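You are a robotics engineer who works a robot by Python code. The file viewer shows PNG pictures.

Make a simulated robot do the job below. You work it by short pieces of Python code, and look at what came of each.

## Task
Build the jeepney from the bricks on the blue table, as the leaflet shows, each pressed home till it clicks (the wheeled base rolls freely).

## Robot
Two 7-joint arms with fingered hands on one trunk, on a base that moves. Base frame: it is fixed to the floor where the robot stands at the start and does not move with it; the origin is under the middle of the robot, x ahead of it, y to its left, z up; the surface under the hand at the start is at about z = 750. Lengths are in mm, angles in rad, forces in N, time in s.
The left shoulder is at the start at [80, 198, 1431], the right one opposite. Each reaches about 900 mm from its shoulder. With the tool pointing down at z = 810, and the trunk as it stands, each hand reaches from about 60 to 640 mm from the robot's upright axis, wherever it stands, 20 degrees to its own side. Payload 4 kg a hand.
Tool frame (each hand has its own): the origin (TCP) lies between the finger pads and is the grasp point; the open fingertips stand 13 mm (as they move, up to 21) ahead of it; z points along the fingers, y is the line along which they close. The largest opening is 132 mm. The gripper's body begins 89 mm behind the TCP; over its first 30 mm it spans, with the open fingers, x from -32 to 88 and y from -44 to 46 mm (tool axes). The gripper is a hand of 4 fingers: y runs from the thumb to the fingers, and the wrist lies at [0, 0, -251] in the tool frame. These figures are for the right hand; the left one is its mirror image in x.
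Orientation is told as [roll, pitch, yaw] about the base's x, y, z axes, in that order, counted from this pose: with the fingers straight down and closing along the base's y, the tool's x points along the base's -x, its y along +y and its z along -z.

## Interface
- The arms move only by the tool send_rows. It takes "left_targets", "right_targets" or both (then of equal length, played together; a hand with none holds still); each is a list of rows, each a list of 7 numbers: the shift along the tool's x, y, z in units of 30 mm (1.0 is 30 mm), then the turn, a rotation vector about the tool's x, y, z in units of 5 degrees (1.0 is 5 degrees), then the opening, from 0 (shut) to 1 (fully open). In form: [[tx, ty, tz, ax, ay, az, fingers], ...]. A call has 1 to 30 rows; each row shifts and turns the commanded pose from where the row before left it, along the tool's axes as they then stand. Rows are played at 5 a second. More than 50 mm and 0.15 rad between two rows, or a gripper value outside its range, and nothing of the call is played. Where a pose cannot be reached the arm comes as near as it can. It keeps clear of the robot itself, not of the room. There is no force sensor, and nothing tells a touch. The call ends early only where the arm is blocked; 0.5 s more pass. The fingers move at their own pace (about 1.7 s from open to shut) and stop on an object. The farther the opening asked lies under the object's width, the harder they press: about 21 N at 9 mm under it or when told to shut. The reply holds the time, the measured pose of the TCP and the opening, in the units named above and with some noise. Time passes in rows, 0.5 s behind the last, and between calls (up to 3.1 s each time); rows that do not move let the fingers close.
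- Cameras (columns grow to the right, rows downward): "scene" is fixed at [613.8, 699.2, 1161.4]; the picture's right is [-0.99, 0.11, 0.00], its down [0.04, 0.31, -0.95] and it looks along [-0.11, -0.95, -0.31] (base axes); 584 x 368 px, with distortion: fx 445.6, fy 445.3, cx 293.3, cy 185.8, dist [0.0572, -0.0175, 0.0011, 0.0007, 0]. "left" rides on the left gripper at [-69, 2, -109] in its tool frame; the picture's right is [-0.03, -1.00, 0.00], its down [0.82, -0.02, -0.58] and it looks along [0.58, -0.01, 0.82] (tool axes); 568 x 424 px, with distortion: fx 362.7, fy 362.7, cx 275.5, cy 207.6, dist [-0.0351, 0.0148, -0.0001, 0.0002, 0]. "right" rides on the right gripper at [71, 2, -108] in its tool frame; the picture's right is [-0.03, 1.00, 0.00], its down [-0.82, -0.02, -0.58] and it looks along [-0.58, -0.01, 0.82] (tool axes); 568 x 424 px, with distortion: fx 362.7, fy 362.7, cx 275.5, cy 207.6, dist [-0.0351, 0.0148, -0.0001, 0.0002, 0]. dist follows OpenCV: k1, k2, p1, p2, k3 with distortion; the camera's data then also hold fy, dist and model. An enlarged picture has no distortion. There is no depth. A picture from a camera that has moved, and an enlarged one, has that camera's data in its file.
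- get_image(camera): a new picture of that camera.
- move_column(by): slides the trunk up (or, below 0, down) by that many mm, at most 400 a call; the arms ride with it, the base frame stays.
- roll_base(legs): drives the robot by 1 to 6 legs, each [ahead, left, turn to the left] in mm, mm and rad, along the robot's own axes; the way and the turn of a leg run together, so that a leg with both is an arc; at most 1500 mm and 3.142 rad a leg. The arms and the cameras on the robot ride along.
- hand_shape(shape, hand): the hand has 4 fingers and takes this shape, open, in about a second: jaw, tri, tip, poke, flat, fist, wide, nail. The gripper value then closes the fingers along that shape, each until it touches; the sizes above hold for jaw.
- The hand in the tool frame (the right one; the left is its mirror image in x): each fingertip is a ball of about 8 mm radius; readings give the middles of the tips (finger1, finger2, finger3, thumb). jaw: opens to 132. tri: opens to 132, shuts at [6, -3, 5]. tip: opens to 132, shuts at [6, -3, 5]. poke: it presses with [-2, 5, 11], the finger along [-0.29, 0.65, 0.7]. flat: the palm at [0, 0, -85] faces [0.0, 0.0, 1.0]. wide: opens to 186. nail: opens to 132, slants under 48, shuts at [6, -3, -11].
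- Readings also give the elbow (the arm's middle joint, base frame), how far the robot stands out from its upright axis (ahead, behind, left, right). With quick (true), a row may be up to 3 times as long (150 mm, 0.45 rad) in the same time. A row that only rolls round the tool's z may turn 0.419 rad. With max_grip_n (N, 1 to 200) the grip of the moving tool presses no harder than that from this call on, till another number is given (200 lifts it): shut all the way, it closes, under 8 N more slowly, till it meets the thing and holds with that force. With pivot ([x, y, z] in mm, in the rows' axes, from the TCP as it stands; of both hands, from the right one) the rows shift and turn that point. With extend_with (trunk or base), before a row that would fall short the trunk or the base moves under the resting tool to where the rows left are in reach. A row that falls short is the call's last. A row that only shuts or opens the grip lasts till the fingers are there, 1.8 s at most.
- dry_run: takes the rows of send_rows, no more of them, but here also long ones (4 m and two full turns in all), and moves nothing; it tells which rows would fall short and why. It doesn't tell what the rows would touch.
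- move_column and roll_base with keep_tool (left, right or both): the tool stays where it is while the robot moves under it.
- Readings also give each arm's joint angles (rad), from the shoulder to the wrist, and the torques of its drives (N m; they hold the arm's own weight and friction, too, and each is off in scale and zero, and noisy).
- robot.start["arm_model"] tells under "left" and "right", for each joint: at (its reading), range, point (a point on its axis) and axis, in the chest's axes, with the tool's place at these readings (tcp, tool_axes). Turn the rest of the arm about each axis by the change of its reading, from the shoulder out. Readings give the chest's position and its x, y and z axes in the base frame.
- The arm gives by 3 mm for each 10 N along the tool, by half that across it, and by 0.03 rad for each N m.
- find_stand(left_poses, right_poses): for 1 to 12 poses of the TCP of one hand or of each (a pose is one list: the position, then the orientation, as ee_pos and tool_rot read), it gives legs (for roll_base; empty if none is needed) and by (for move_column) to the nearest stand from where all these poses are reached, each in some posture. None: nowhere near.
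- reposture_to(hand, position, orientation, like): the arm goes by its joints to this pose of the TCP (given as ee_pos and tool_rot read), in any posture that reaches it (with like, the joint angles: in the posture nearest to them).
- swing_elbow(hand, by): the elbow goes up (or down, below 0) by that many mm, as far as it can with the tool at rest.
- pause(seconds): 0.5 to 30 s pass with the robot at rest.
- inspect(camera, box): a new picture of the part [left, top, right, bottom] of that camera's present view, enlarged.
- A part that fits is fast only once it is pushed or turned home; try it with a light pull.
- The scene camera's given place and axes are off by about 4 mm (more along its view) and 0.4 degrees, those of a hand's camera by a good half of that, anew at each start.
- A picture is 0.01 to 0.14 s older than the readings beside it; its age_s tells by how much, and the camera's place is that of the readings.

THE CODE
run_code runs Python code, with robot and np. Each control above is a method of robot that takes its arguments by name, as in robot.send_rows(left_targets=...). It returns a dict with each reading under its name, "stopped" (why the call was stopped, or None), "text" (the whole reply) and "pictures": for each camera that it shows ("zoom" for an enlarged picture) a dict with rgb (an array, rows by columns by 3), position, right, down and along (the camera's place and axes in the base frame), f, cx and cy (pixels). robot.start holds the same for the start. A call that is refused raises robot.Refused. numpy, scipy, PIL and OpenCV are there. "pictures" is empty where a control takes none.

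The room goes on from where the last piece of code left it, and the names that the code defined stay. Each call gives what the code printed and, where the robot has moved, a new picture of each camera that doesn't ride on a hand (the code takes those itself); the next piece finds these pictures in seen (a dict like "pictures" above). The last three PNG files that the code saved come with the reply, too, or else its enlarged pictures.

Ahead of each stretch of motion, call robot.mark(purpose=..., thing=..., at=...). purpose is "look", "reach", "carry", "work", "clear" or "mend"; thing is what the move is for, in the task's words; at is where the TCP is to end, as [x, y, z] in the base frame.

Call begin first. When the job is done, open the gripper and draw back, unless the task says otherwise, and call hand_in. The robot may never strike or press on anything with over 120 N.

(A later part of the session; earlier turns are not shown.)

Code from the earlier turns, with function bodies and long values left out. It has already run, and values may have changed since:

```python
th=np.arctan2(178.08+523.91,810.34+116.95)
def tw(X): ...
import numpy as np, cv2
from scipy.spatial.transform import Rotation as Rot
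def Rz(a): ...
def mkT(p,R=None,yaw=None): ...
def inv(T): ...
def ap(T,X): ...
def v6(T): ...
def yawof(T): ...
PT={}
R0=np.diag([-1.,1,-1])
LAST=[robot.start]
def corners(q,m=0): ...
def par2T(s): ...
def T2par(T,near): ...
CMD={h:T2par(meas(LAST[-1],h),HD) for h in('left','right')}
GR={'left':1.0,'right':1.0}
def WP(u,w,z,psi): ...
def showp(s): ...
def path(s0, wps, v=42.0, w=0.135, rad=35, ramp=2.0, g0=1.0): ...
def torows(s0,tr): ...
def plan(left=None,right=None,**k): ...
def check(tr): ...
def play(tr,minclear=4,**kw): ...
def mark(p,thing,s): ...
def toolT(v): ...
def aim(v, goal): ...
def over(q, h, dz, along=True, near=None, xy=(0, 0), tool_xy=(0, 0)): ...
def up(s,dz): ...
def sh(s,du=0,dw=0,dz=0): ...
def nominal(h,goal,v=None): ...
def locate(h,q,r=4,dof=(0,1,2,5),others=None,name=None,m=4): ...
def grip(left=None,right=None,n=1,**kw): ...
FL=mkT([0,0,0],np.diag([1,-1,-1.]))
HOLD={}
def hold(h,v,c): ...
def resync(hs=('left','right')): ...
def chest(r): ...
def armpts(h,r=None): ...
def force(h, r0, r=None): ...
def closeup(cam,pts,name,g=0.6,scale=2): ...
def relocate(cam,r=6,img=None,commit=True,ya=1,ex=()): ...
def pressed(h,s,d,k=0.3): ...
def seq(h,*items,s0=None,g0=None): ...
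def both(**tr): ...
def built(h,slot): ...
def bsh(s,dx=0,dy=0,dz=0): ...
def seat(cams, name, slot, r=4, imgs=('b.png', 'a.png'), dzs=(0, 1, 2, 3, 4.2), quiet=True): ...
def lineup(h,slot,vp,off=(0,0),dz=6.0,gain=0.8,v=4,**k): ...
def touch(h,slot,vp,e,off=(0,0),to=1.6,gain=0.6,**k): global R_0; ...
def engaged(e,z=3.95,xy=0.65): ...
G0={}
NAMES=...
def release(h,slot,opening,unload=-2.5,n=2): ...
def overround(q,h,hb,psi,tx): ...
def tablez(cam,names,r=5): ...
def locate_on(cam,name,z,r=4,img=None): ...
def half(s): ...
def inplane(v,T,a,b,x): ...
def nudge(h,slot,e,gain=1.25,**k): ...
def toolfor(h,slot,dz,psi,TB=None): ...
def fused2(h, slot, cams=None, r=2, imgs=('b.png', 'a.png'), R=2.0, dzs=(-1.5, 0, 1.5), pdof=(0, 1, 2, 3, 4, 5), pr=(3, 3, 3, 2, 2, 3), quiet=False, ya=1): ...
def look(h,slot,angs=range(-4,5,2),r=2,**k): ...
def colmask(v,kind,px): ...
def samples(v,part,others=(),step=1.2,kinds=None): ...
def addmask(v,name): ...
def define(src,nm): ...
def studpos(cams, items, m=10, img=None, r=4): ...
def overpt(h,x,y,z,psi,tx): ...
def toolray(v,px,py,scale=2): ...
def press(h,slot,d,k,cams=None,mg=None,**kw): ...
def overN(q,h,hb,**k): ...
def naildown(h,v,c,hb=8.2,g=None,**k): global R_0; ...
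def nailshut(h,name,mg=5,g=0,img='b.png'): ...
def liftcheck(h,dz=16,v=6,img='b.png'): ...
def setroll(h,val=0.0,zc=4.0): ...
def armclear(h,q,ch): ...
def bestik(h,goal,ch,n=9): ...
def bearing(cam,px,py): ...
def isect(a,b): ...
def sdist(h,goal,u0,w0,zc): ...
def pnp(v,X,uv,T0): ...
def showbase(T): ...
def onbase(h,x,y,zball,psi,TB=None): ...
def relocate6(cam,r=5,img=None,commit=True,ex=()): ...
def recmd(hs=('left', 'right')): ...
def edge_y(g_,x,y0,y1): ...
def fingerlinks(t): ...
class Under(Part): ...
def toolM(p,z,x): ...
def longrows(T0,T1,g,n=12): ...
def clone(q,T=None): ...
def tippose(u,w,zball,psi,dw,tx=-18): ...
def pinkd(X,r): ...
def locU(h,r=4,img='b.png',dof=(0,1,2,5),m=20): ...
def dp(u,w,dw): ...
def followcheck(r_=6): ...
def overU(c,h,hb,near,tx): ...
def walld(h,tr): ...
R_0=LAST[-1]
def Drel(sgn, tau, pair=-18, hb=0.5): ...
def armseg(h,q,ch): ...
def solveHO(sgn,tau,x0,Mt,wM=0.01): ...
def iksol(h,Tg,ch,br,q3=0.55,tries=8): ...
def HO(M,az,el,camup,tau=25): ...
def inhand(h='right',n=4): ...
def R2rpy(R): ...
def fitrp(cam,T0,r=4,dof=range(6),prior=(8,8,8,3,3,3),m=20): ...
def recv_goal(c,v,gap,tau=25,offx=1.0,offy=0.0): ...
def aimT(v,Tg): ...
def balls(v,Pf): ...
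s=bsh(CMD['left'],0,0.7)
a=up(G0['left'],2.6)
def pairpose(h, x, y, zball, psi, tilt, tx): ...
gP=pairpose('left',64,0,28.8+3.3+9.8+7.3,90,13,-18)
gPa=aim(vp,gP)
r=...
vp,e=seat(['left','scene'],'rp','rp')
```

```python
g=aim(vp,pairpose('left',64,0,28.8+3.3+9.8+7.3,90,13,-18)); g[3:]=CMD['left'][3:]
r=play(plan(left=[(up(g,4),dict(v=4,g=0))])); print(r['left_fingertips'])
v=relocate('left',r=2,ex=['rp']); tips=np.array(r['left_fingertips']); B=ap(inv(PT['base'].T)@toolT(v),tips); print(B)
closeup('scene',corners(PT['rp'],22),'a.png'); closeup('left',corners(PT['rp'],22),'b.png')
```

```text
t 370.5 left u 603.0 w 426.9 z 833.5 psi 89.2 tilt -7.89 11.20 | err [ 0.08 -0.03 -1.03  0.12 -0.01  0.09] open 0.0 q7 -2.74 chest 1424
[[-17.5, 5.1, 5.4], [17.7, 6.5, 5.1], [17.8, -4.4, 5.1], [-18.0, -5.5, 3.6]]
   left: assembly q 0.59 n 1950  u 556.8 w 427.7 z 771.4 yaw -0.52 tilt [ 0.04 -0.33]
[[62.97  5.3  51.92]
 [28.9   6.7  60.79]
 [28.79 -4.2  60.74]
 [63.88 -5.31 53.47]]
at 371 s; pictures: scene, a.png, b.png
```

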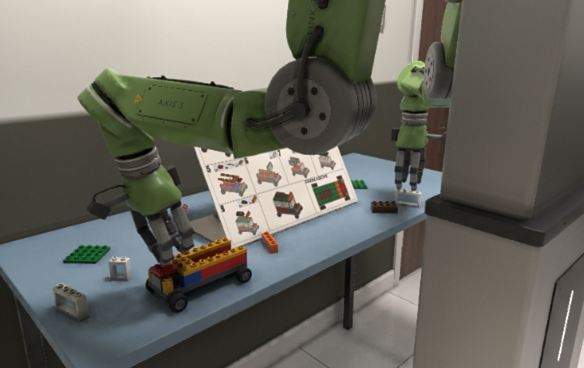

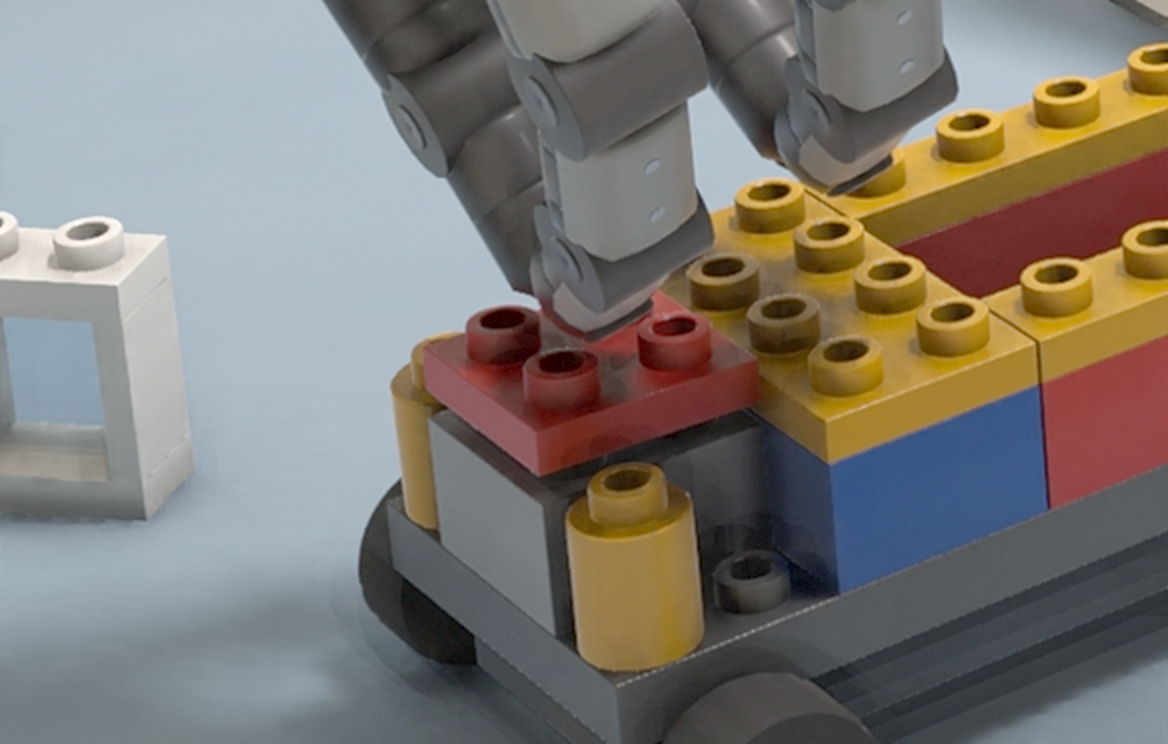

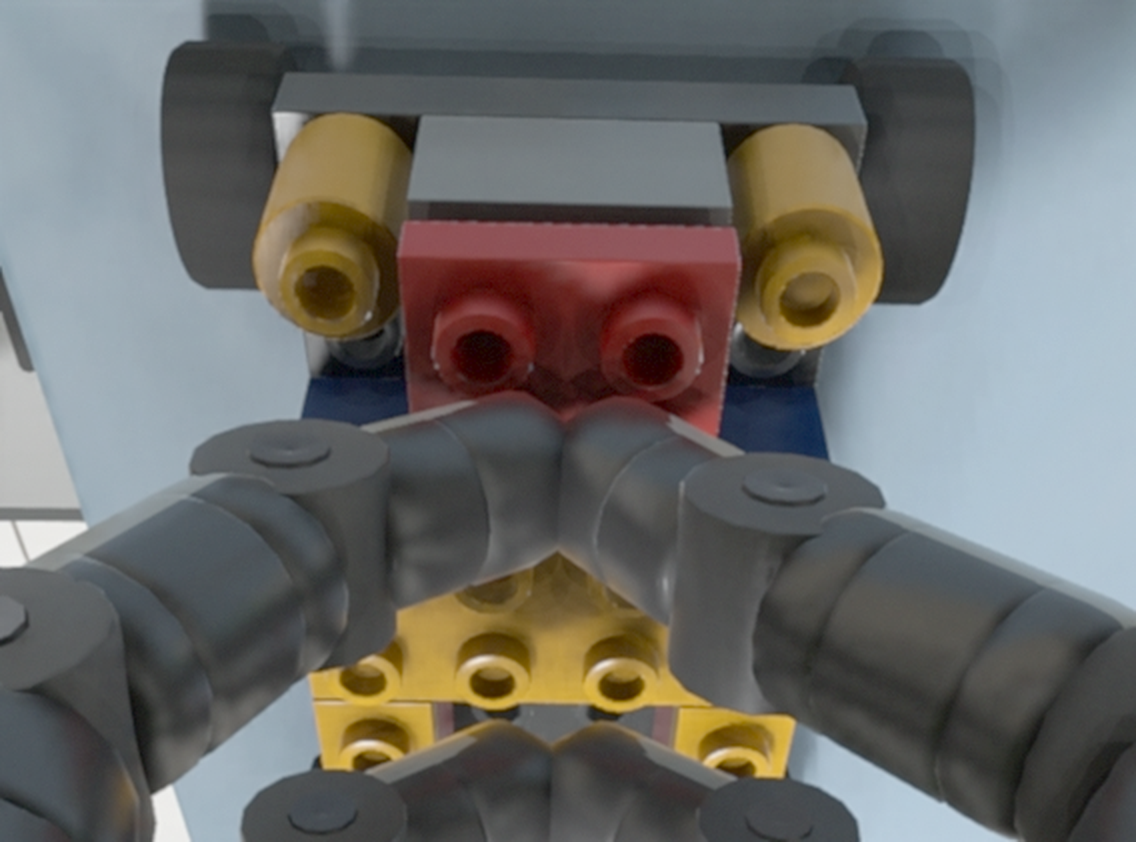

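```python
R_0=LAST[-1]; g1=bsh(CMD['left'],0.6,0,-3.5); gTop=CMD['left'].copy()
r=play(plan(left=[(g1,dict(v=2.5,r=0)),(pressed('left',g1,16,0.13),dict(v=3.5))])); print(force('left',R_0),r['left_fingertips'])
vp,e=seat(['left','scene'],'rp','rp')
```

```text
t 372.5 left u 605.0 w 428.9 z 826.9 psi 89.3 tilt -8.19 10.26 | err [ 1.76  4.11 11.87  0.16 -0.31 -0.85] open 0.0 q7 -2.78 chest 1423
[ 1.08 -1.18 27.56] [[-18.7, 5.8, 3.7], [16.8, 4.8, 3.8], [17.8, -4.4, 5.1], [-18.1, -2.5, 3.5]]
   left: assembly q 0.63 n 2523  u 557.9 w 427.8 z 771.9 yaw -0.61 tilt [-0.06 -0.39]
   scene: assembly q 0.74 n 3308  u 558.8 w 426.1 z 771.2 yaw -0.38 tilt [-0.19 -0.13]
rp in rp: dxyz [0.13 0.09 0.02] rot [ 0.7  -0.12 -0.3 ] q 0.73 corner gaps [-0.14 -0.21  0.25  0.18]
      in tool [-22.85   0.82  20.36   9.64 -11.53 -89.29]
at 373 s; pictures: scene, b.png, a.png
```

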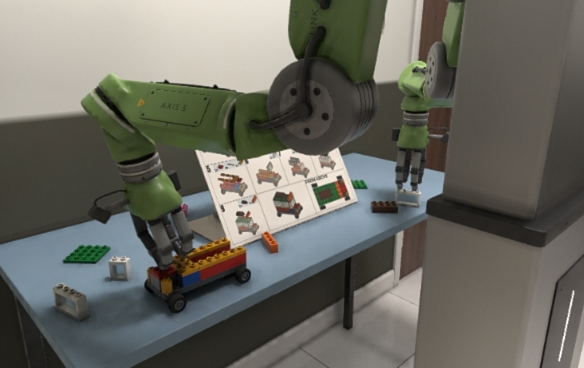

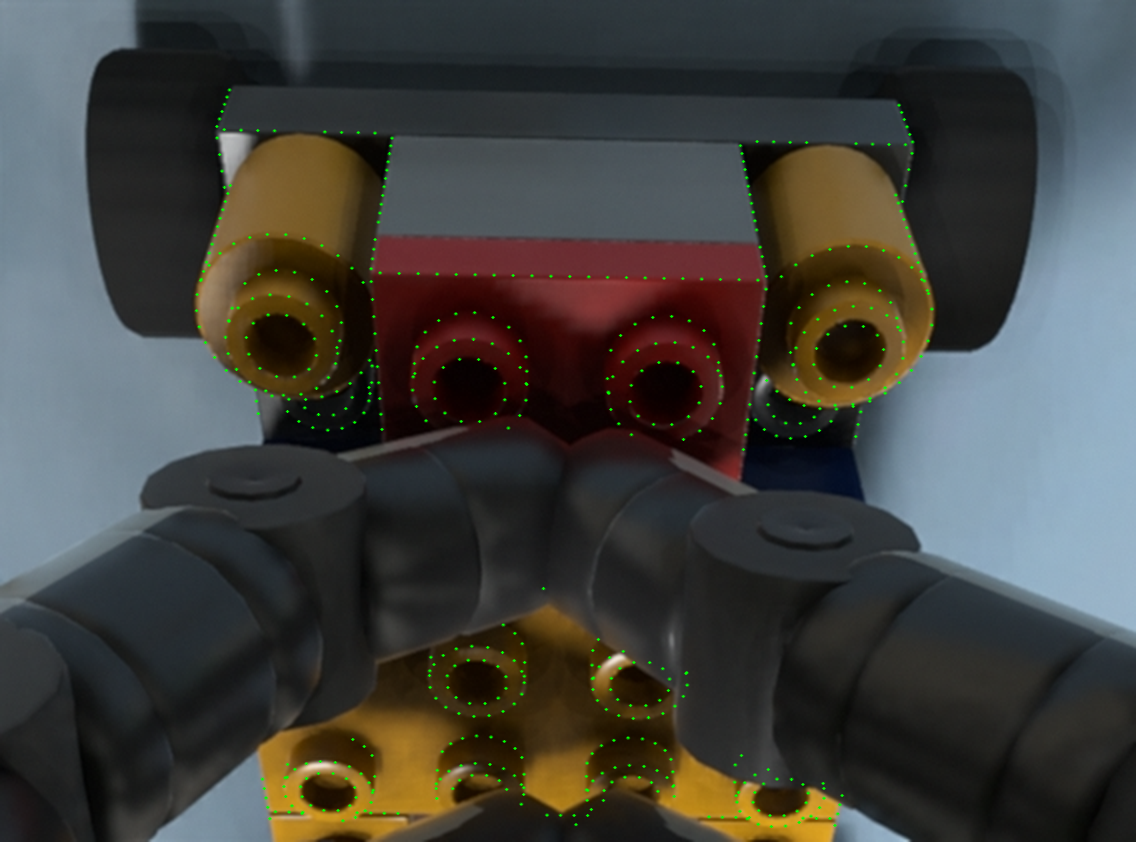

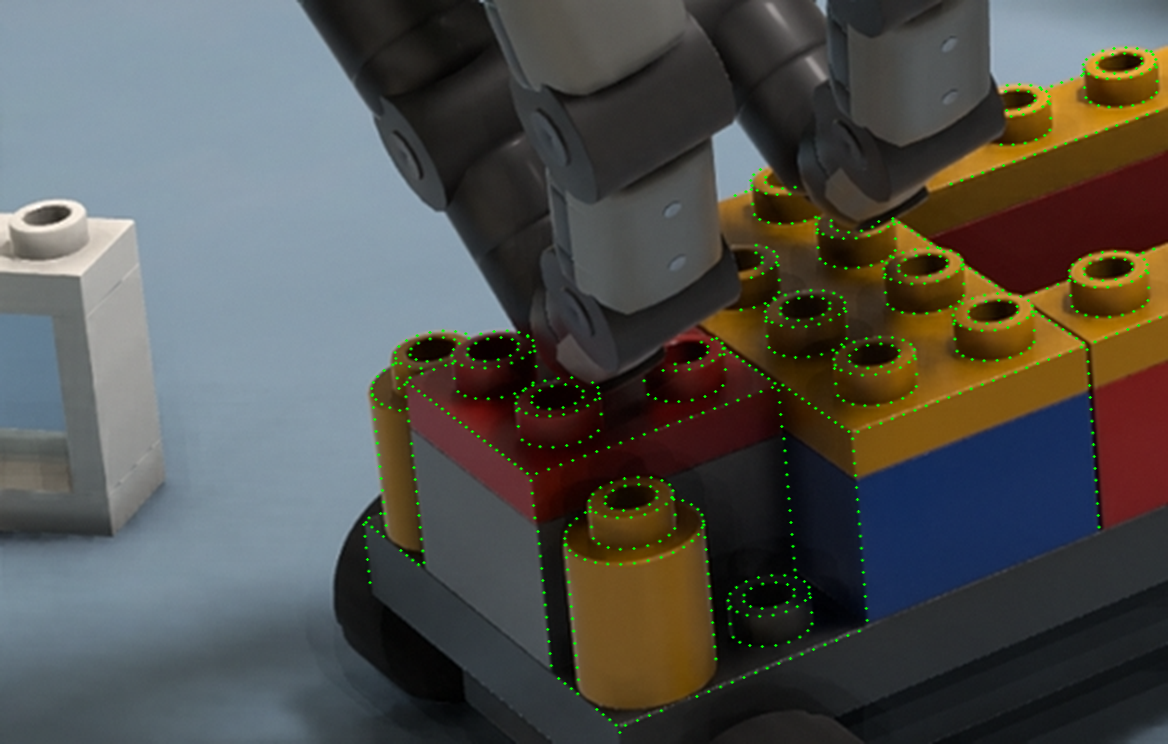

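```python
built('rp','rp')
v,c=locate('right',PT['win4b'],r=4,name='b.png',m=15); PT['win4b'].T=c.T.copy()
gRg=nominal('right',over(c,'right',35.3),v); print(showp(gRg))
gW=up(over(PT['win4a'],'left',35.3,near=193),22); print(showp(gW))
trL=path(CMD['left'],[(g1,dict(v=6,r=0)),(up(gTop,22),dict(v=16,r=15)),(up(gW,25),dict(r=25,g=40/132)),(gW,dict(v=18))],g0=0)
trR=path(CMD['right'],[(gRg,dict(v=8))],g0=GR['right'])
tr=both(left=trL,right=trR); check(tr)
mark('reach',NAMES['screen'],gW)
r=play(tr)
vl,cl=locate('left',PT['win4a'],r=4,name='c.png',m=15); PT['win4a'].T=cl.T.copy()
v,c=locate('right',PT['win4b'],r=2,name='b.png',m=15); PT['win4b'].T=c.T.copy()
relocate('scene',r=3,img='a.png',commit=False)
```

```text
right win4b   u -63.0 w 403.0 z 749.9  yaw(vs u) 111.7 n 515 inl 0.89 rms 0.27 | in tool [-2.83  0.71 67.43]
u -60.0 w 405.8 z 787.3 psi 21.9 tilt 0.00 0.00
u 743.0 w 500.9 z 811.9 psi 193.0 tilt 0.00 0.00
left 21 rows; clearance leaflet/other hand (np.float64(158.8), np.float64(570.2))
right 21 rows; clearance leaflet/other hand (np.float64(93.2), np.float64(570.2))
every row is in reach
left fingertips at the last pose, as now bent (base frame): [[877.0, 56.0, 808.0], [906.0, 34.0, 808.0], [912.0, 41.0, 807.0], [883.0, 63.0, 809.0]]
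right fingertips at the last pose, as now bent (base frame): [[196.0, -327.0, 784.0], [227.0, -345.0, 784.0], [198.0, -393.0, 784.0], [167.0, -374.0, 784.0]]
t 377.3 left u 743.1 w 501.0 z 812.7 psi 193.1 tilt -0.09 0.07 | err [ 0.15  0.05  0.78  0.1  -0.09  0.07] open 39.2 q7 -1.21 chest 1420
t 377.3 right u -59.0 w 406.7 z 789.5 psi 21.8 tilt -0.04 0.16 | err [ 0.96  0.9   2.25 -0.09 -0.04  0.16] open 41.1 q7 -2.21 chest 1420
left win4a   u 742.5 w 499.2 z 749.3  yaw(vs u) 102.9 n 515 inl 0.86 rms 0.3 | in tool [-2.99  0.73 60.98]
right win4b   u -62.4 w 401.8 z 750.6  yaw(vs u) 111.7 n 515 inl 0.9 rms 0.27 | in tool [ 1.82 -0.72 40.41]
   scene: assembly q 0.79 n 2691  u 557.8 w 426.0 z 771.3 yaw -0.41 tilt [-0.17 -0.09]
at 377 s; pictures: scene, c.png, b.png, a.png
```

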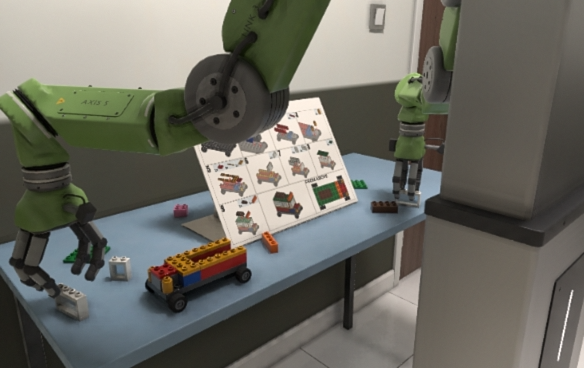

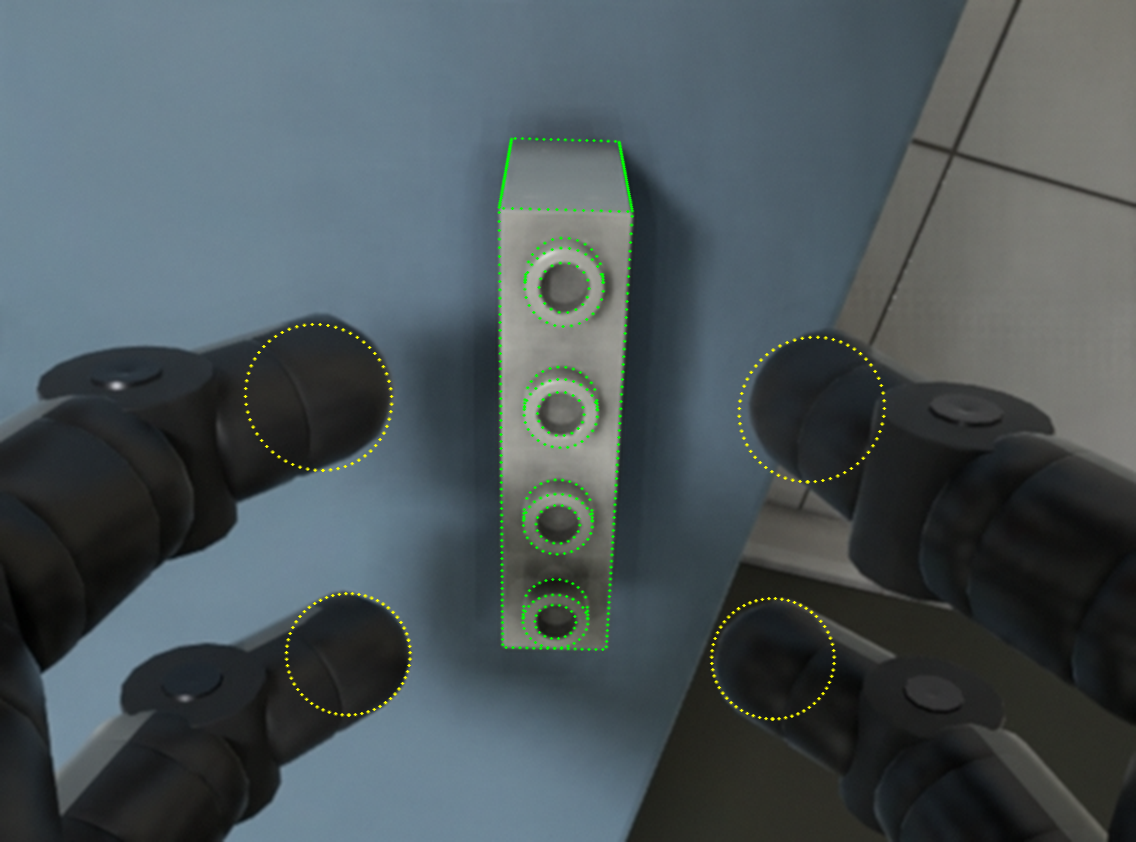

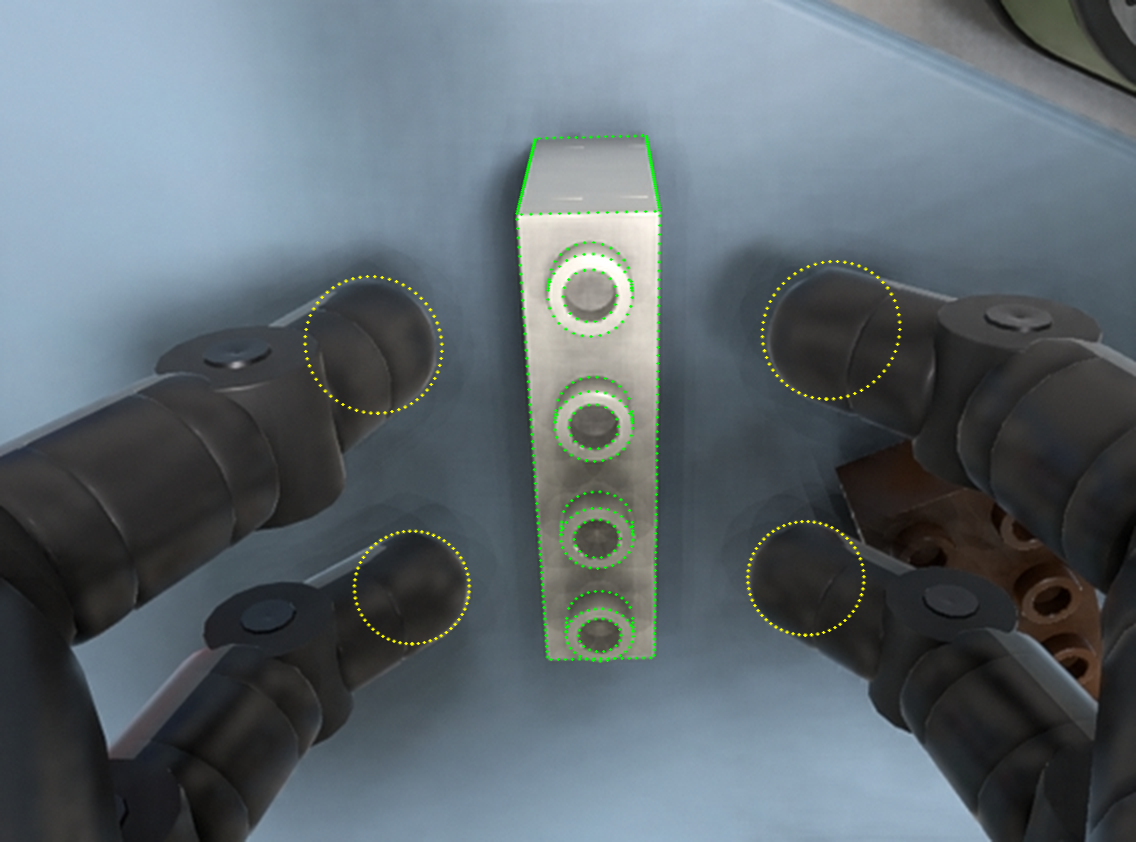

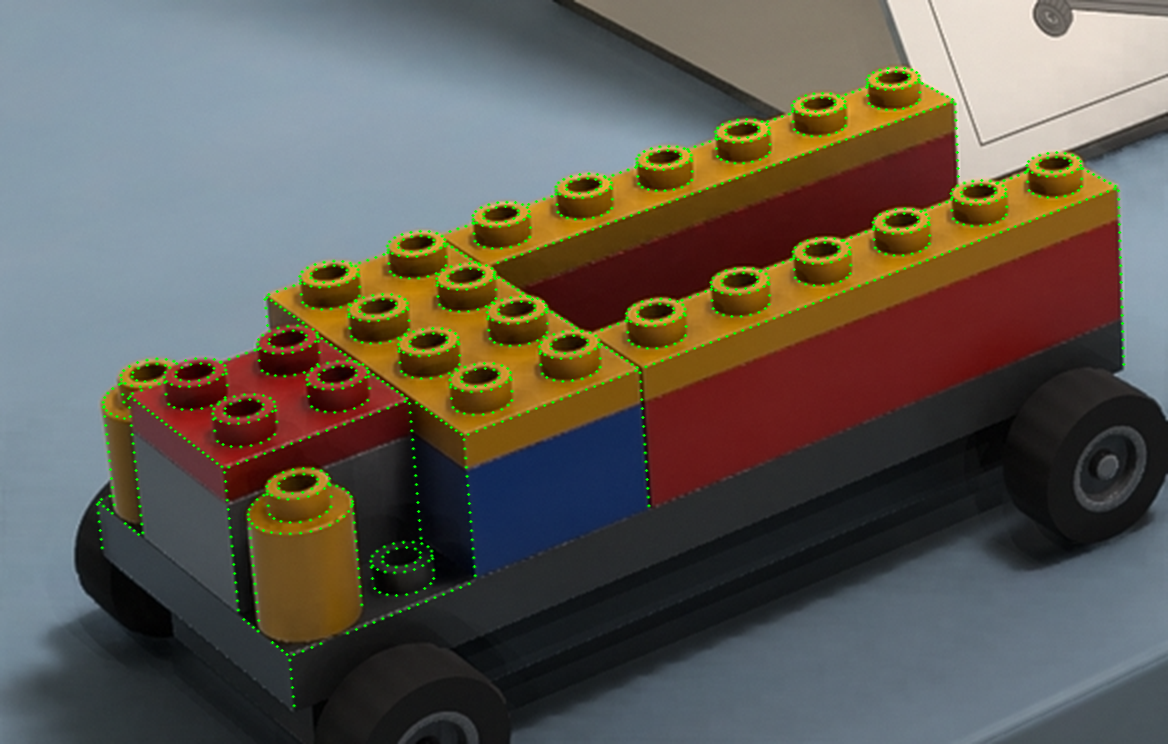

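```python
gLg=nominal('left',over(cl,'left',35.3),vl); gRg=nominal('right',over(c,'right',35.3),v)
trL=path(CMD['left'],[(up(gLg,8),dict(v=8,r=4)),(gLg,dict(v=5,g=26/132))],g0=GR['left']); trR=path(CMD['right'],[(gRg,dict(v=1,g=26/132))],g0=GR['right'])
r=play(both(left=trL,right=trR))
vl,cl=locate('left',PT['win4a'],r=2,name='c.png',m=15); v,c=locate('right',PT['win4b'],r=2,name='b.png',m=15); print(r['left_fingertips'],r['right_fingertips'])
eL=v6(inv(toolT(vl))@cl.T@FL); eR=v6(inv(toolT(v))@c.T@FL); print(eL,eR)
if abs(eL[1])<1.3 and abs(eR[1])<1.3 and abs(eL[2]-40.3)<1.5 and abs(eR[2]-40.3)<1.5:
    r=grip(left=6,right=6,n=3); print(r['left_fingertips'],r['right_fingertips'])
    vl,cl=locate('left',cl,r=2,name='c.png',m=15,dof=range(6)); v,c=locate('right',c,r=2,name='b.png',m=15,dof=range(6)); hold('left',vl,cl); hold('right',v,c)
    print(v6(HOLD['left'][1]@FL),v6(HOLD['right'][1]@FL))
```

```text
t 378.9 left u 741.1 w 498.6 z 792.8 psi 193.0 tilt -0.09 0.07 | err [-0.36  0.43  1.56  0.19 -0.09  0.07] open 23.7 q7 -1.25 chest 1420
t 378.9 right u -62.0 w 404.7 z 789.2 psi 21.8 tilt -0.04 0.16 | err [-0.54  0.32  2.06  0.14 -0.04  0.16] open 26.2 q7 -2.22 chest 1420
left win4a   u 742.7 w 499.4 z 749.8  yaw(vs u) 100.5 n 517 inl 0.87 rms 0.3 | in tool [-0.07 -0.37 40.41]
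right win4b   u -63.0 w 401.9 z 749.4  yaw(vs u) 111.6 n 514 inl 0.89 rms 0.27 | in tool [ 0.3   0.54 40.31]
[[-18.1, 14.7, 4.2], [18.1, 16.1, 4.6], [18.3, -16.3, 3.4], [-18.6, -18.9, 3.8]] [[18.0, 20.8, 4.9], [-18.0, 20.7, 4.3], [-17.9, -21.5, 5.7], [19.0, -20.7, 5.3]]
[  -0.07   -0.37   40.41    0.71    0.17 -177.49] [ 0.3   0.54 40.31 -0.15  0.04  0.24]
t 380.7 left u 741.2 w 498.6 z 792.9 psi 193.0 tilt -0.09 0.07 | err [-0.28  0.49  1.66  0.19 -0.09  0.07] open 13.5 q7 -1.25 chest 1420
t 380.7 right u -62.0 w 404.7 z 789.1 psi 21.8 tilt -0.04 0.16 | err [-0.54  0.32  1.96  0.14 -0.04  0.16] open 11.8 q7 -2.22 chest 1420
[[-18.7, 13.5, 4.2], [18.6, 13.1, 5.1], [17.8, -13.9, 3.5], [-18.0, -13.7, 3.5]] [[17.9, 13.2, 5.1], [-18.6, 12.7, 5.5], [-17.5, -11.3, 4.5], [18.7, -13.5, 5.4]]
left win4a   u 742.1 w 500.3 z 751.0  yaw(vs u) 103.3 n 514 inl 0.78 rms 0.32 | in tool [ 0.69  0.38 39.26]
right win4b   u -62.6 w 402.5 z 750.0  yaw(vs u) 111.8 n 509 inl 0.86 rms 0.29 | in tool [-0.54  0.62 39.71]
[  0.69   0.38  39.26   0.82   1.13 179.75] [-0.54  0.62 39.71 -0.12 -1.18 -0.  ]
at 381 s; pictures: scene, c.png, b.png
```

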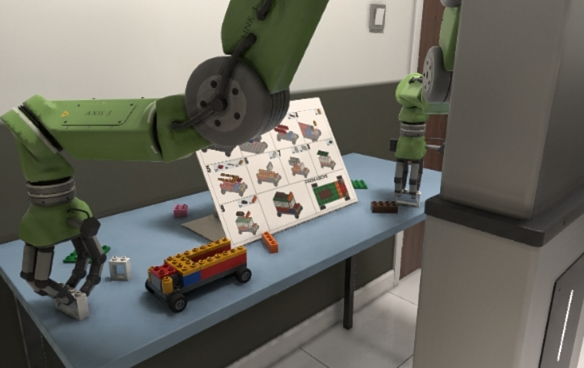

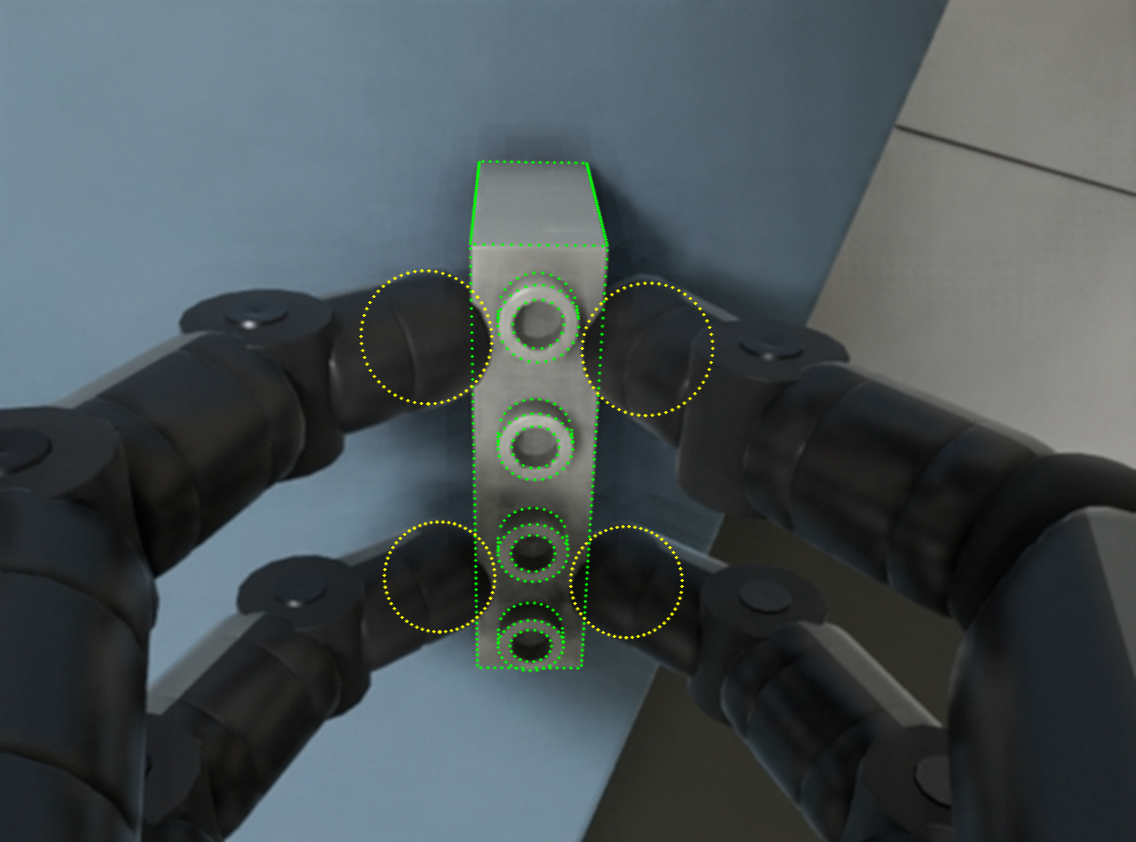

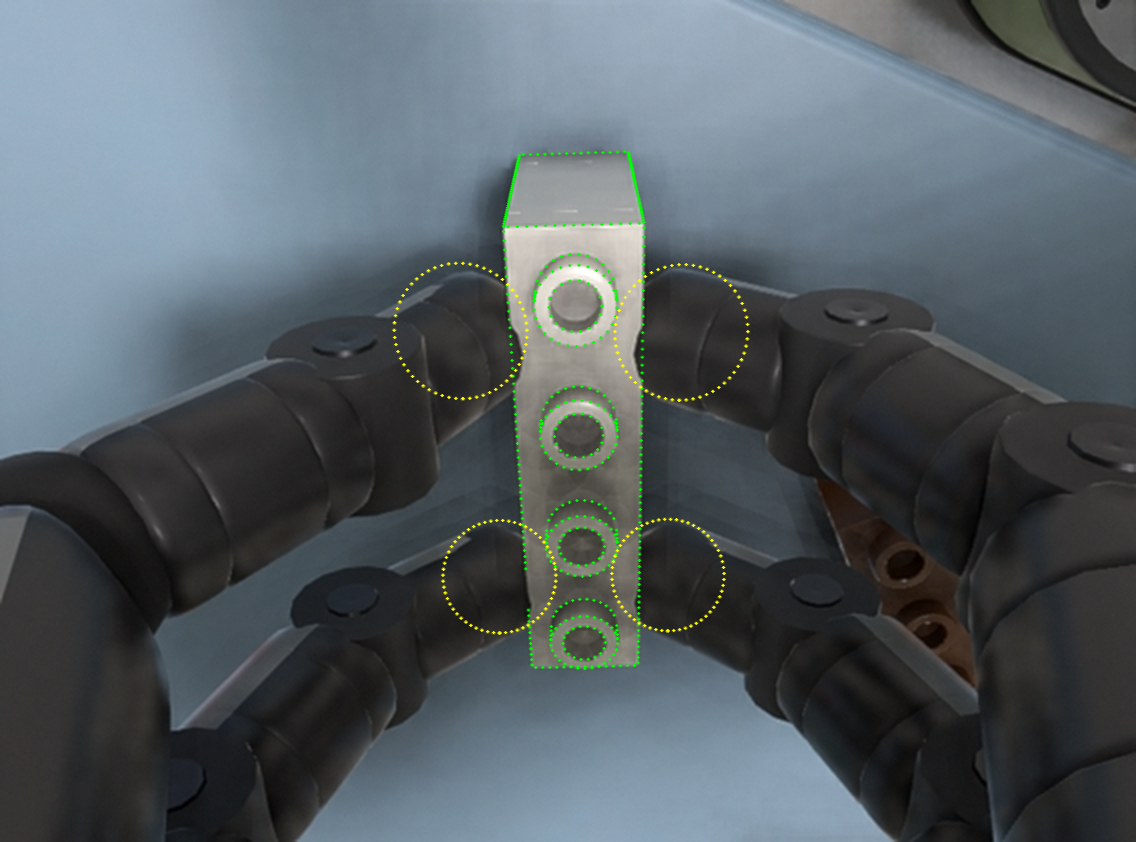

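```python
gH=toolfor('left','screen',13,180)
trL=path(CMD['left'],[(up(CMD['left'],12),dict(v=8,r=6)),(sh(up(CMD['left'],85),-25,-12),dict(r=40)),(up(gH,22),dict(r=15)),(gH,dict(v=10))],g0=GR['left'])
gP=WP(270,430,880,75)
trR=path(CMD['right'],[(up(CMD['right'],12),dict(v=8,r=6)),(sh(up(CMD['right'],85),15,0),dict(r=40)),gP],g0=GR['right'])
tr=both(left=trL,right=trR); check(tr)
mark('carry',NAMES['screen'],gH)
r=play(tr); print(r['left_fingertips'],r['right_fingertips'])
vp,e=look('left','screen',r=5)
```

```text
left 13 rows; clearance leaflet/other hand (np.float64(156.2), np.float64(224.7))
right 13 rows; clearance leaflet/other hand (np.float64(91.9), np.float64(224.7))
every row is in reach
left fingertips at the last pose, as now bent (base frame): [[714.0, 26.0, 856.0], [735.0, -3.0, 855.0], [756.0, 13.0, 856.0], [735.0, 42.0, 856.0]]
right fingertips at the last pose, as now bent (base frame): [[454.0, -175.0, 876.0], [487.0, -161.0, 876.0], [496.0, -185.0, 876.0], [463.0, -199.0, 876.0]]
STOPPED stopped in row 9 (right hand): the arm was blocked (arm near the robot's body); the commanded pose is now the measured one
clock: 382.9
left_ee_pos: [745.0, 20.7, 878.8]
left_tool_rot: [-0.034, -0.006, 2.221]
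left_gripper_width: 13.5
left_shape: tip
left_fingertips: [[-18.7, 13.5, 4.2], [17.5, 12.4, 4.0], [17.8, -13.9, 3.5], [-18.0, -13.7, 3.5]]
left_joint angles: [0.079, -0.599, 0.644, 1.691, 0.717, -2.161, -0.902]
left_joint torques: [0.47, 3.36, 7.48, 5.3, 0.03, -0.09, -0.13]
left_elbow: [534.0, 245.0, 1114.6]
right_ee_pos: [319.2, -279.0, 876.4]
right_tool_rot: [-0.011, 0.008, -0.158]
right_gripper_width: 11.9
right_shape: jaw
right_fingertips: [[17.9, 13.2, 5.1], [-18.3, 14.5, 4.8], [-17.5, -11.3, 4.5], [18.7, -13.5, 5.4]]
right_joint angles: [0.375, -0.693, 0.794, 1.593, 0.695, -2.082, -2.002]
right_joint torques: [-0.12, 2.85, 9.37, 7.64, -0.22, 0.08, 0.05]
right_elbow: [240.2, 20.3, 1128.2]
left joints allow a turn about the tool's z of: [2.094, -4.014]
right joints allow a turn about the tool's z of: [0.873, -1.047]
trunk travel left (down, up): [-829.0, 11.0]
robot x, y, heading: [362.5, 150.5, -0.92]
stands out: [397.0, 275.0, 282.0, 364.0]
chest position: [361.3, 148.1, 1419.6]
chest axes: [[0.6054, -0.7959, -0.0014], [0.7959, 0.6054, 0.0003], [0.0006, -0.0013, 1.0]]
stopped in row 9 (right hand): the arm was blocked (arm near the robot's body); the commanded pose is now the measured one
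Traceback (most recent call last):
  File "code205", line 7, in <module>
    r=play(tr); print(r['left_fingertips'],r['right_fingertips'])
  File "code16", line 80, in play
    if r['stopped']: print('STOPPED',r['stopped']); print(r['text']); raise RuntimeError('stopped')
                                                                      ^^^^^^^^^^^^^^^^^^^^^^^^^^^^^
RuntimeError: stopped
at 383 s; pictures: scene
```

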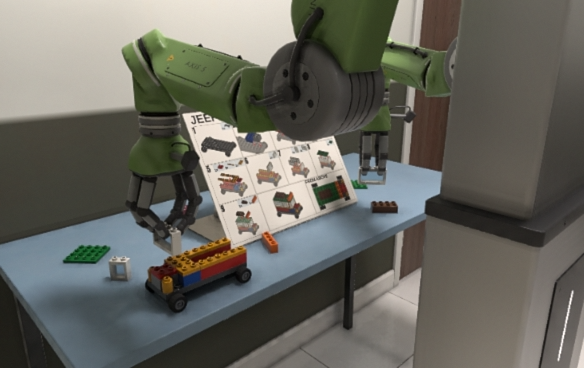

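```python
resync(); print(armpts('right').round()); print(tw(LAST[-1]['chest position']))
for i,r in enumerate(LAST):
    if r['stopped'] or ('right_joint angles' in r and r['right_joint angles'][1]<-0.55): print(i,r['clock'],(r['stopped'] or '')[:70],r['right_joint angles'],tw(r['right_ee_pos']).round(),(armpts('right',r)[2:4]-tw(r['chest position'])).round().tolist())
for g in [WP(270,430,880,75),WP(200,470,880,60),WP(300,470,880,75),WP(400,460,880,90)]:
    tr=plan(right=[g]); print(robot.dry_run(right_targets=torows(CMD['right'],tr['right']))['text'][:80]); print(iksol('right',par2T(g),chest(LAST[-1]),-1,q3=0.79).round(2))
```

```text
t 382.9 left u 606.5 w 433.2 z 878.8 psi 180.1 tilt 1.45 -1.34 | err [0. 0. 0. 0. 0. 0.] open 13.5 q7 -0.90 chest 1420
t 382.9 right u 86.1 w 415.1 z 876.4 psi 43.8 tilt -0.55 0.55 | err [0. 0. 0. 0. 0. 0.] open 11.9 q7 -2.00 chest 1420
[[ 181.  178. 1520.]
 [ 181.  178. 1420.]
 [ 220.   79. 1291.]
 [ 201.  128. 1127.]
 [ 164.  222. 1103.]
 [  89.  414. 1129.]
 [  88.  414. 1059.]]
[ 377.46   99.99 1419.6 ]
0 0.0  [0.597, -0.728, 0.983, 1.66, 0.96, -2.468, -1.206] [ 30. 457. 969.] [[-92.0, 98.0, -125.0], [-67.0, 171.0, -279.0]]
1 4.0  [0.597, -0.689, 0.929, 1.703, 1.009, -2.532, -1.157] [-16. 421. 968.] [[-136.0, -10.0, -129.0], [-179.0, 52.0, -284.0]]
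12 25.6 stopped in row 7 (right hand): the arm was blocked (arm near the robot [0.86, -0.634, 0.976, 1.424, 0.77, -2.203, 0.014] [-94. 397. 848.] [[-121.0, 13.0, -135.0], [-189.0, 72.0, -281.0]]
43 115.4 stopped in row 15 (right hand): the arm was blocked; the commanded pos [0.143, -0.712, 0.988, 1.485, 0.764, -2.194, 0.614] [ 92. 476. 850.] [[-181.0, -30.0, -127.0], [-192.0, 49.0, -279.0]]
44 117.7  [0.145, -0.642, 0.873, 1.574, 0.81, -2.264, 0.658] [ 92. 405. 850.] [[-182.0, -21.0, -134.0], [-193.0, 52.0, -289.0]]
160 382.9 stopped in row 9 (right hand): the arm was blocked (arm near the robot [0.375, -0.693, 0.794, 1.593, 0.695, -2.082, -2.002] [ 86. 415. 876.] [[-157.0, -21.0, -129.0], [-177.0, 28.0, -292.0]]
every row is in reach
right fingertips at the last pose, as now bent (base frame
[-0.34 -0.64  0.79  1.56  0.73 -2.12 -1.81]
every row is in reach
right fingertips at the last pose, as now bent (base frame
[-0.06 -0.56  0.79  1.49  0.73 -2.13 -1.82]
every row is in reach
right fingertips at the last pose, as now bent (base frame
[-0.39 -0.48  0.79  1.41  0.73 -2.13 -1.76]
every row is in reach
right fingertips at the last pose, as now bent (base frame
[-0.66 -0.34  0.79  1.26  0.72 -2.11 -1.76]
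at 383 s; pictures: scene
```

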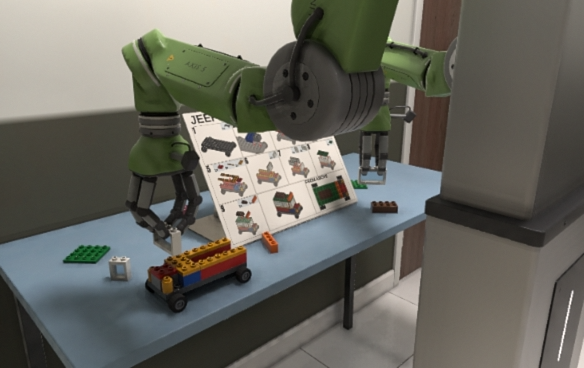

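```python
mark('carry',NAMES['screen'],gH)
r=play(plan(left=[(up(gH,10),dict(r=6,v=12)),(gH,dict(v=8))])); print(r['left_fingertips'])
vp,e=look('left','screen',r=5)
```

```text
t 384.2 left u 597.7 w 427.7 z 859.3 psi 179.0 tilt 0.71 -0.68 | err [ 0.56 -0.13 -0.34 -0.11 -0.32 -0.07] open 13.6 q7 -0.95 chest 1419
[[-18.7, 13.5, 4.2], [17.5, 12.4, 4.0], [17.8, -13.9, 3.5], [-18.0, -13.7, 3.5]]
   left: assembly q 0.70 n 3418  u 556.9 w 427.9 z 771.8 yaw -0.56 tilt [ 0.07 -0.05]
   scene: assembly q 0.76 n 4142  u 557.7 w 426.1 z 771.3 yaw -0.42 tilt [-0.18 -0.09]
win4a vs screen: dxyz [ 1.82 -1.21 11.38] rot [-0.22 -0.61  0.03] q 0.76 | others [(0.76, [1.8, -1.2, 11.4]), (0.76, [1.8, -1.2, 11.4])]
      in tool [  0.59   0.3   39.31   0.31   0.63 179.74]
at 384 s; pictures: scene, b.png, a.png
```

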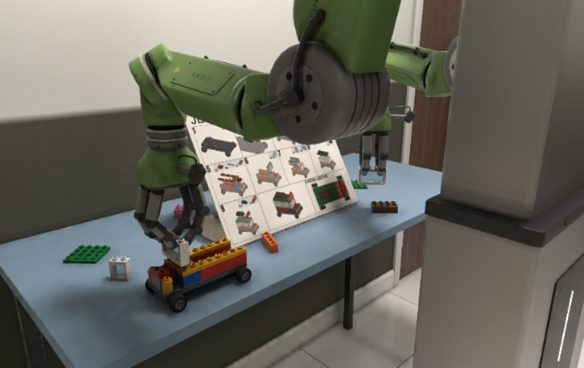

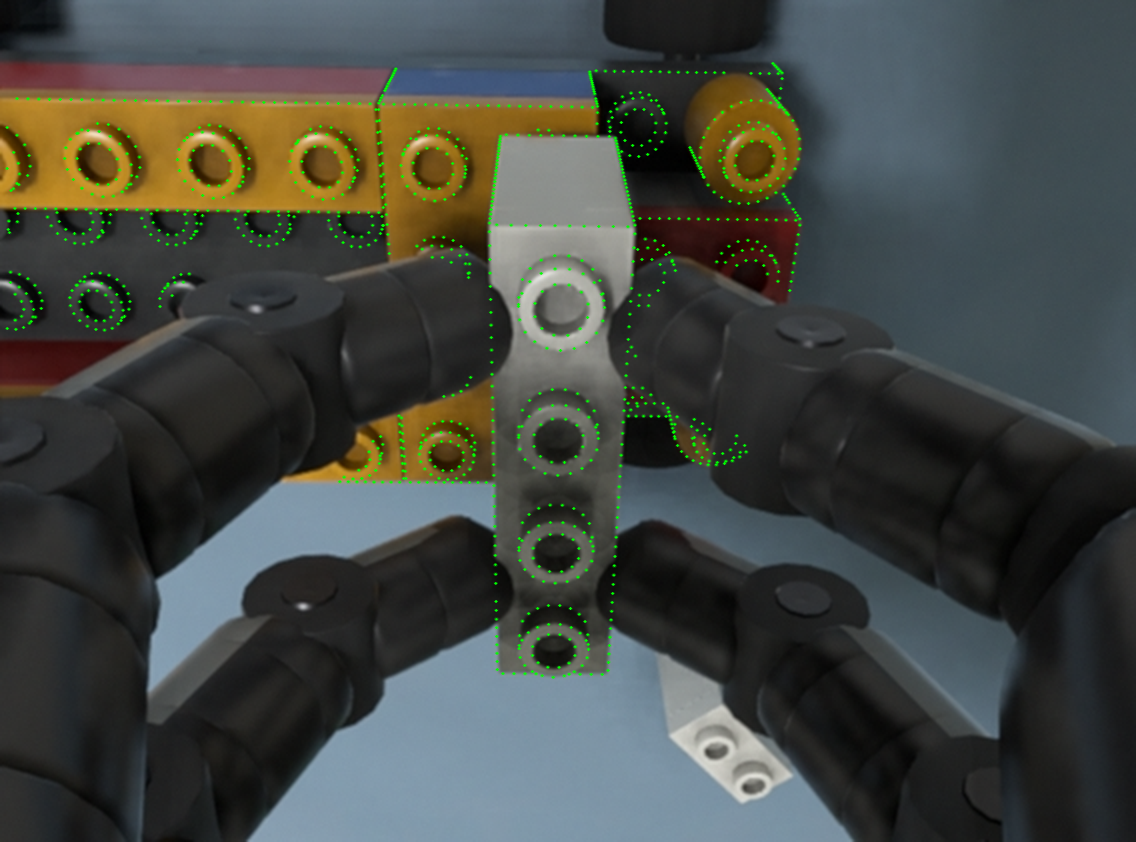

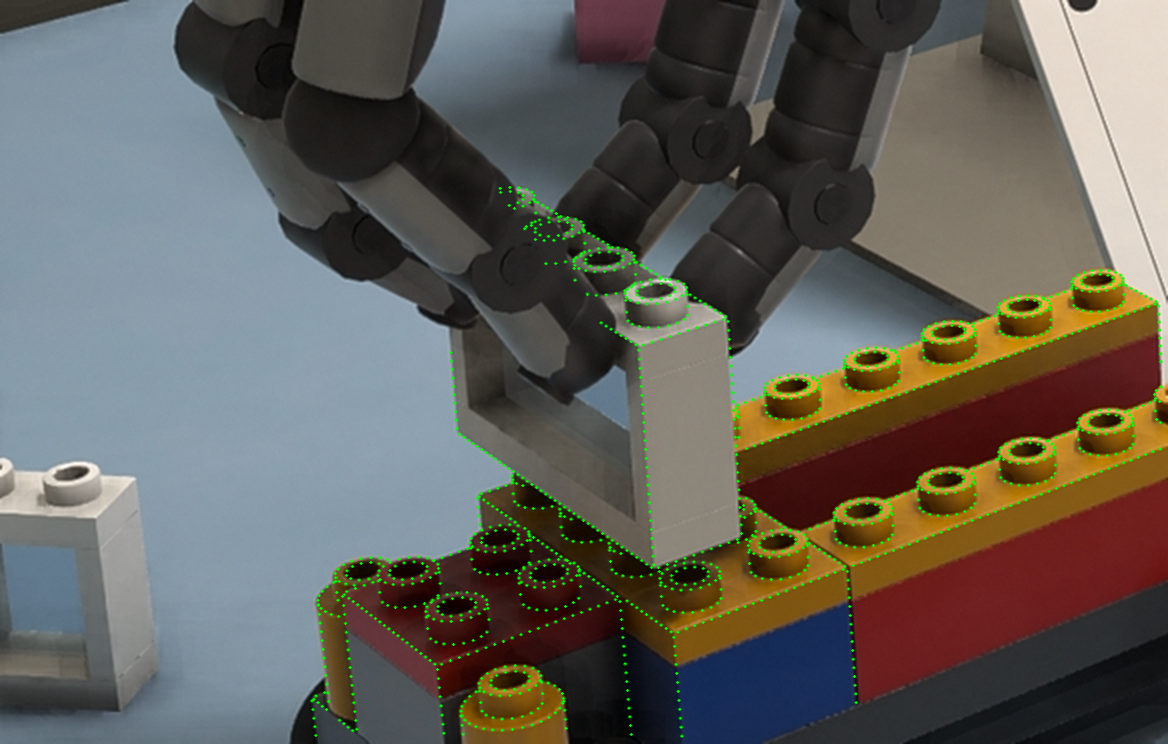

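```python
vp,e=lineup('left','screen',vp,off=(0,0.2),dz=6)
if np.hypot(e[0],e[1])<1.6 and e[2]>4.4:
    vp,e=touch('left','screen',vp,e,off=(0,0.25)); print(engaged(e))
```

```text
t 385.1 left u 596.4 w 426.6 z 854.3 psi 179.1 tilt 0.87 -0.22 | err [ 0.59  0.13  0.04 -0.03 -0.01 -0.09] open 13.6 q7 -0.95 chest 1419
   left: assembly q 0.70 n 3439  u 557.1 w 426.6 z 770.3 yaw -0.65 tilt [ 0.28 -0.01]
   scene: assembly q 0.76 n 3964  u 557.7 w 426.1 z 771.3 yaw -0.45 tilt [-0.14 -0.09]
win4a vs screen: dxyz [0.04 0.29 6.35] rot [ 0.1  -0.45  0.12] q 0.73 | others [(0.73, [0.0, 0.3, 6.3]), (0.73, [0.0, 0.3, 6.3])]
      in tool [  0.74   0.15  39.56   0.36   0.4  179.72]
t 386.5 left u 597.0 w 424.7 z 850.9 psi 179.1 tilt 0.78 -0.28 | err [ 0.9  -1.78  1.38  0.09  0.1  -0.34] open 13.5 q7 -0.96 chest 1419
   F [ 0.44 -2.58  8.37]
   left: assembly q 0.69 n 3191  u 556.1 w 426.0 z 771.7 yaw -0.62 tilt [ 0.25 -0.07]
   scene: assembly q 0.75 n 3957  u 556.9 w 426.0 z 771.3 yaw -0.44 tilt [-0.11 -0.12]
win4a vs screen: dxyz [1.07 0.73 4.25] rot [-0.14 -0.01  0.15] q 0.75 | others [(0.75, [1.1, 0.7, 4.3]), (0.75, [1.1, 0.7, 4.3])]
      in tool [  0.63   0.5   38.92   0.36   1.14 179.67]
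False
at 387 s; pictures: scene, b.png, a.png
```

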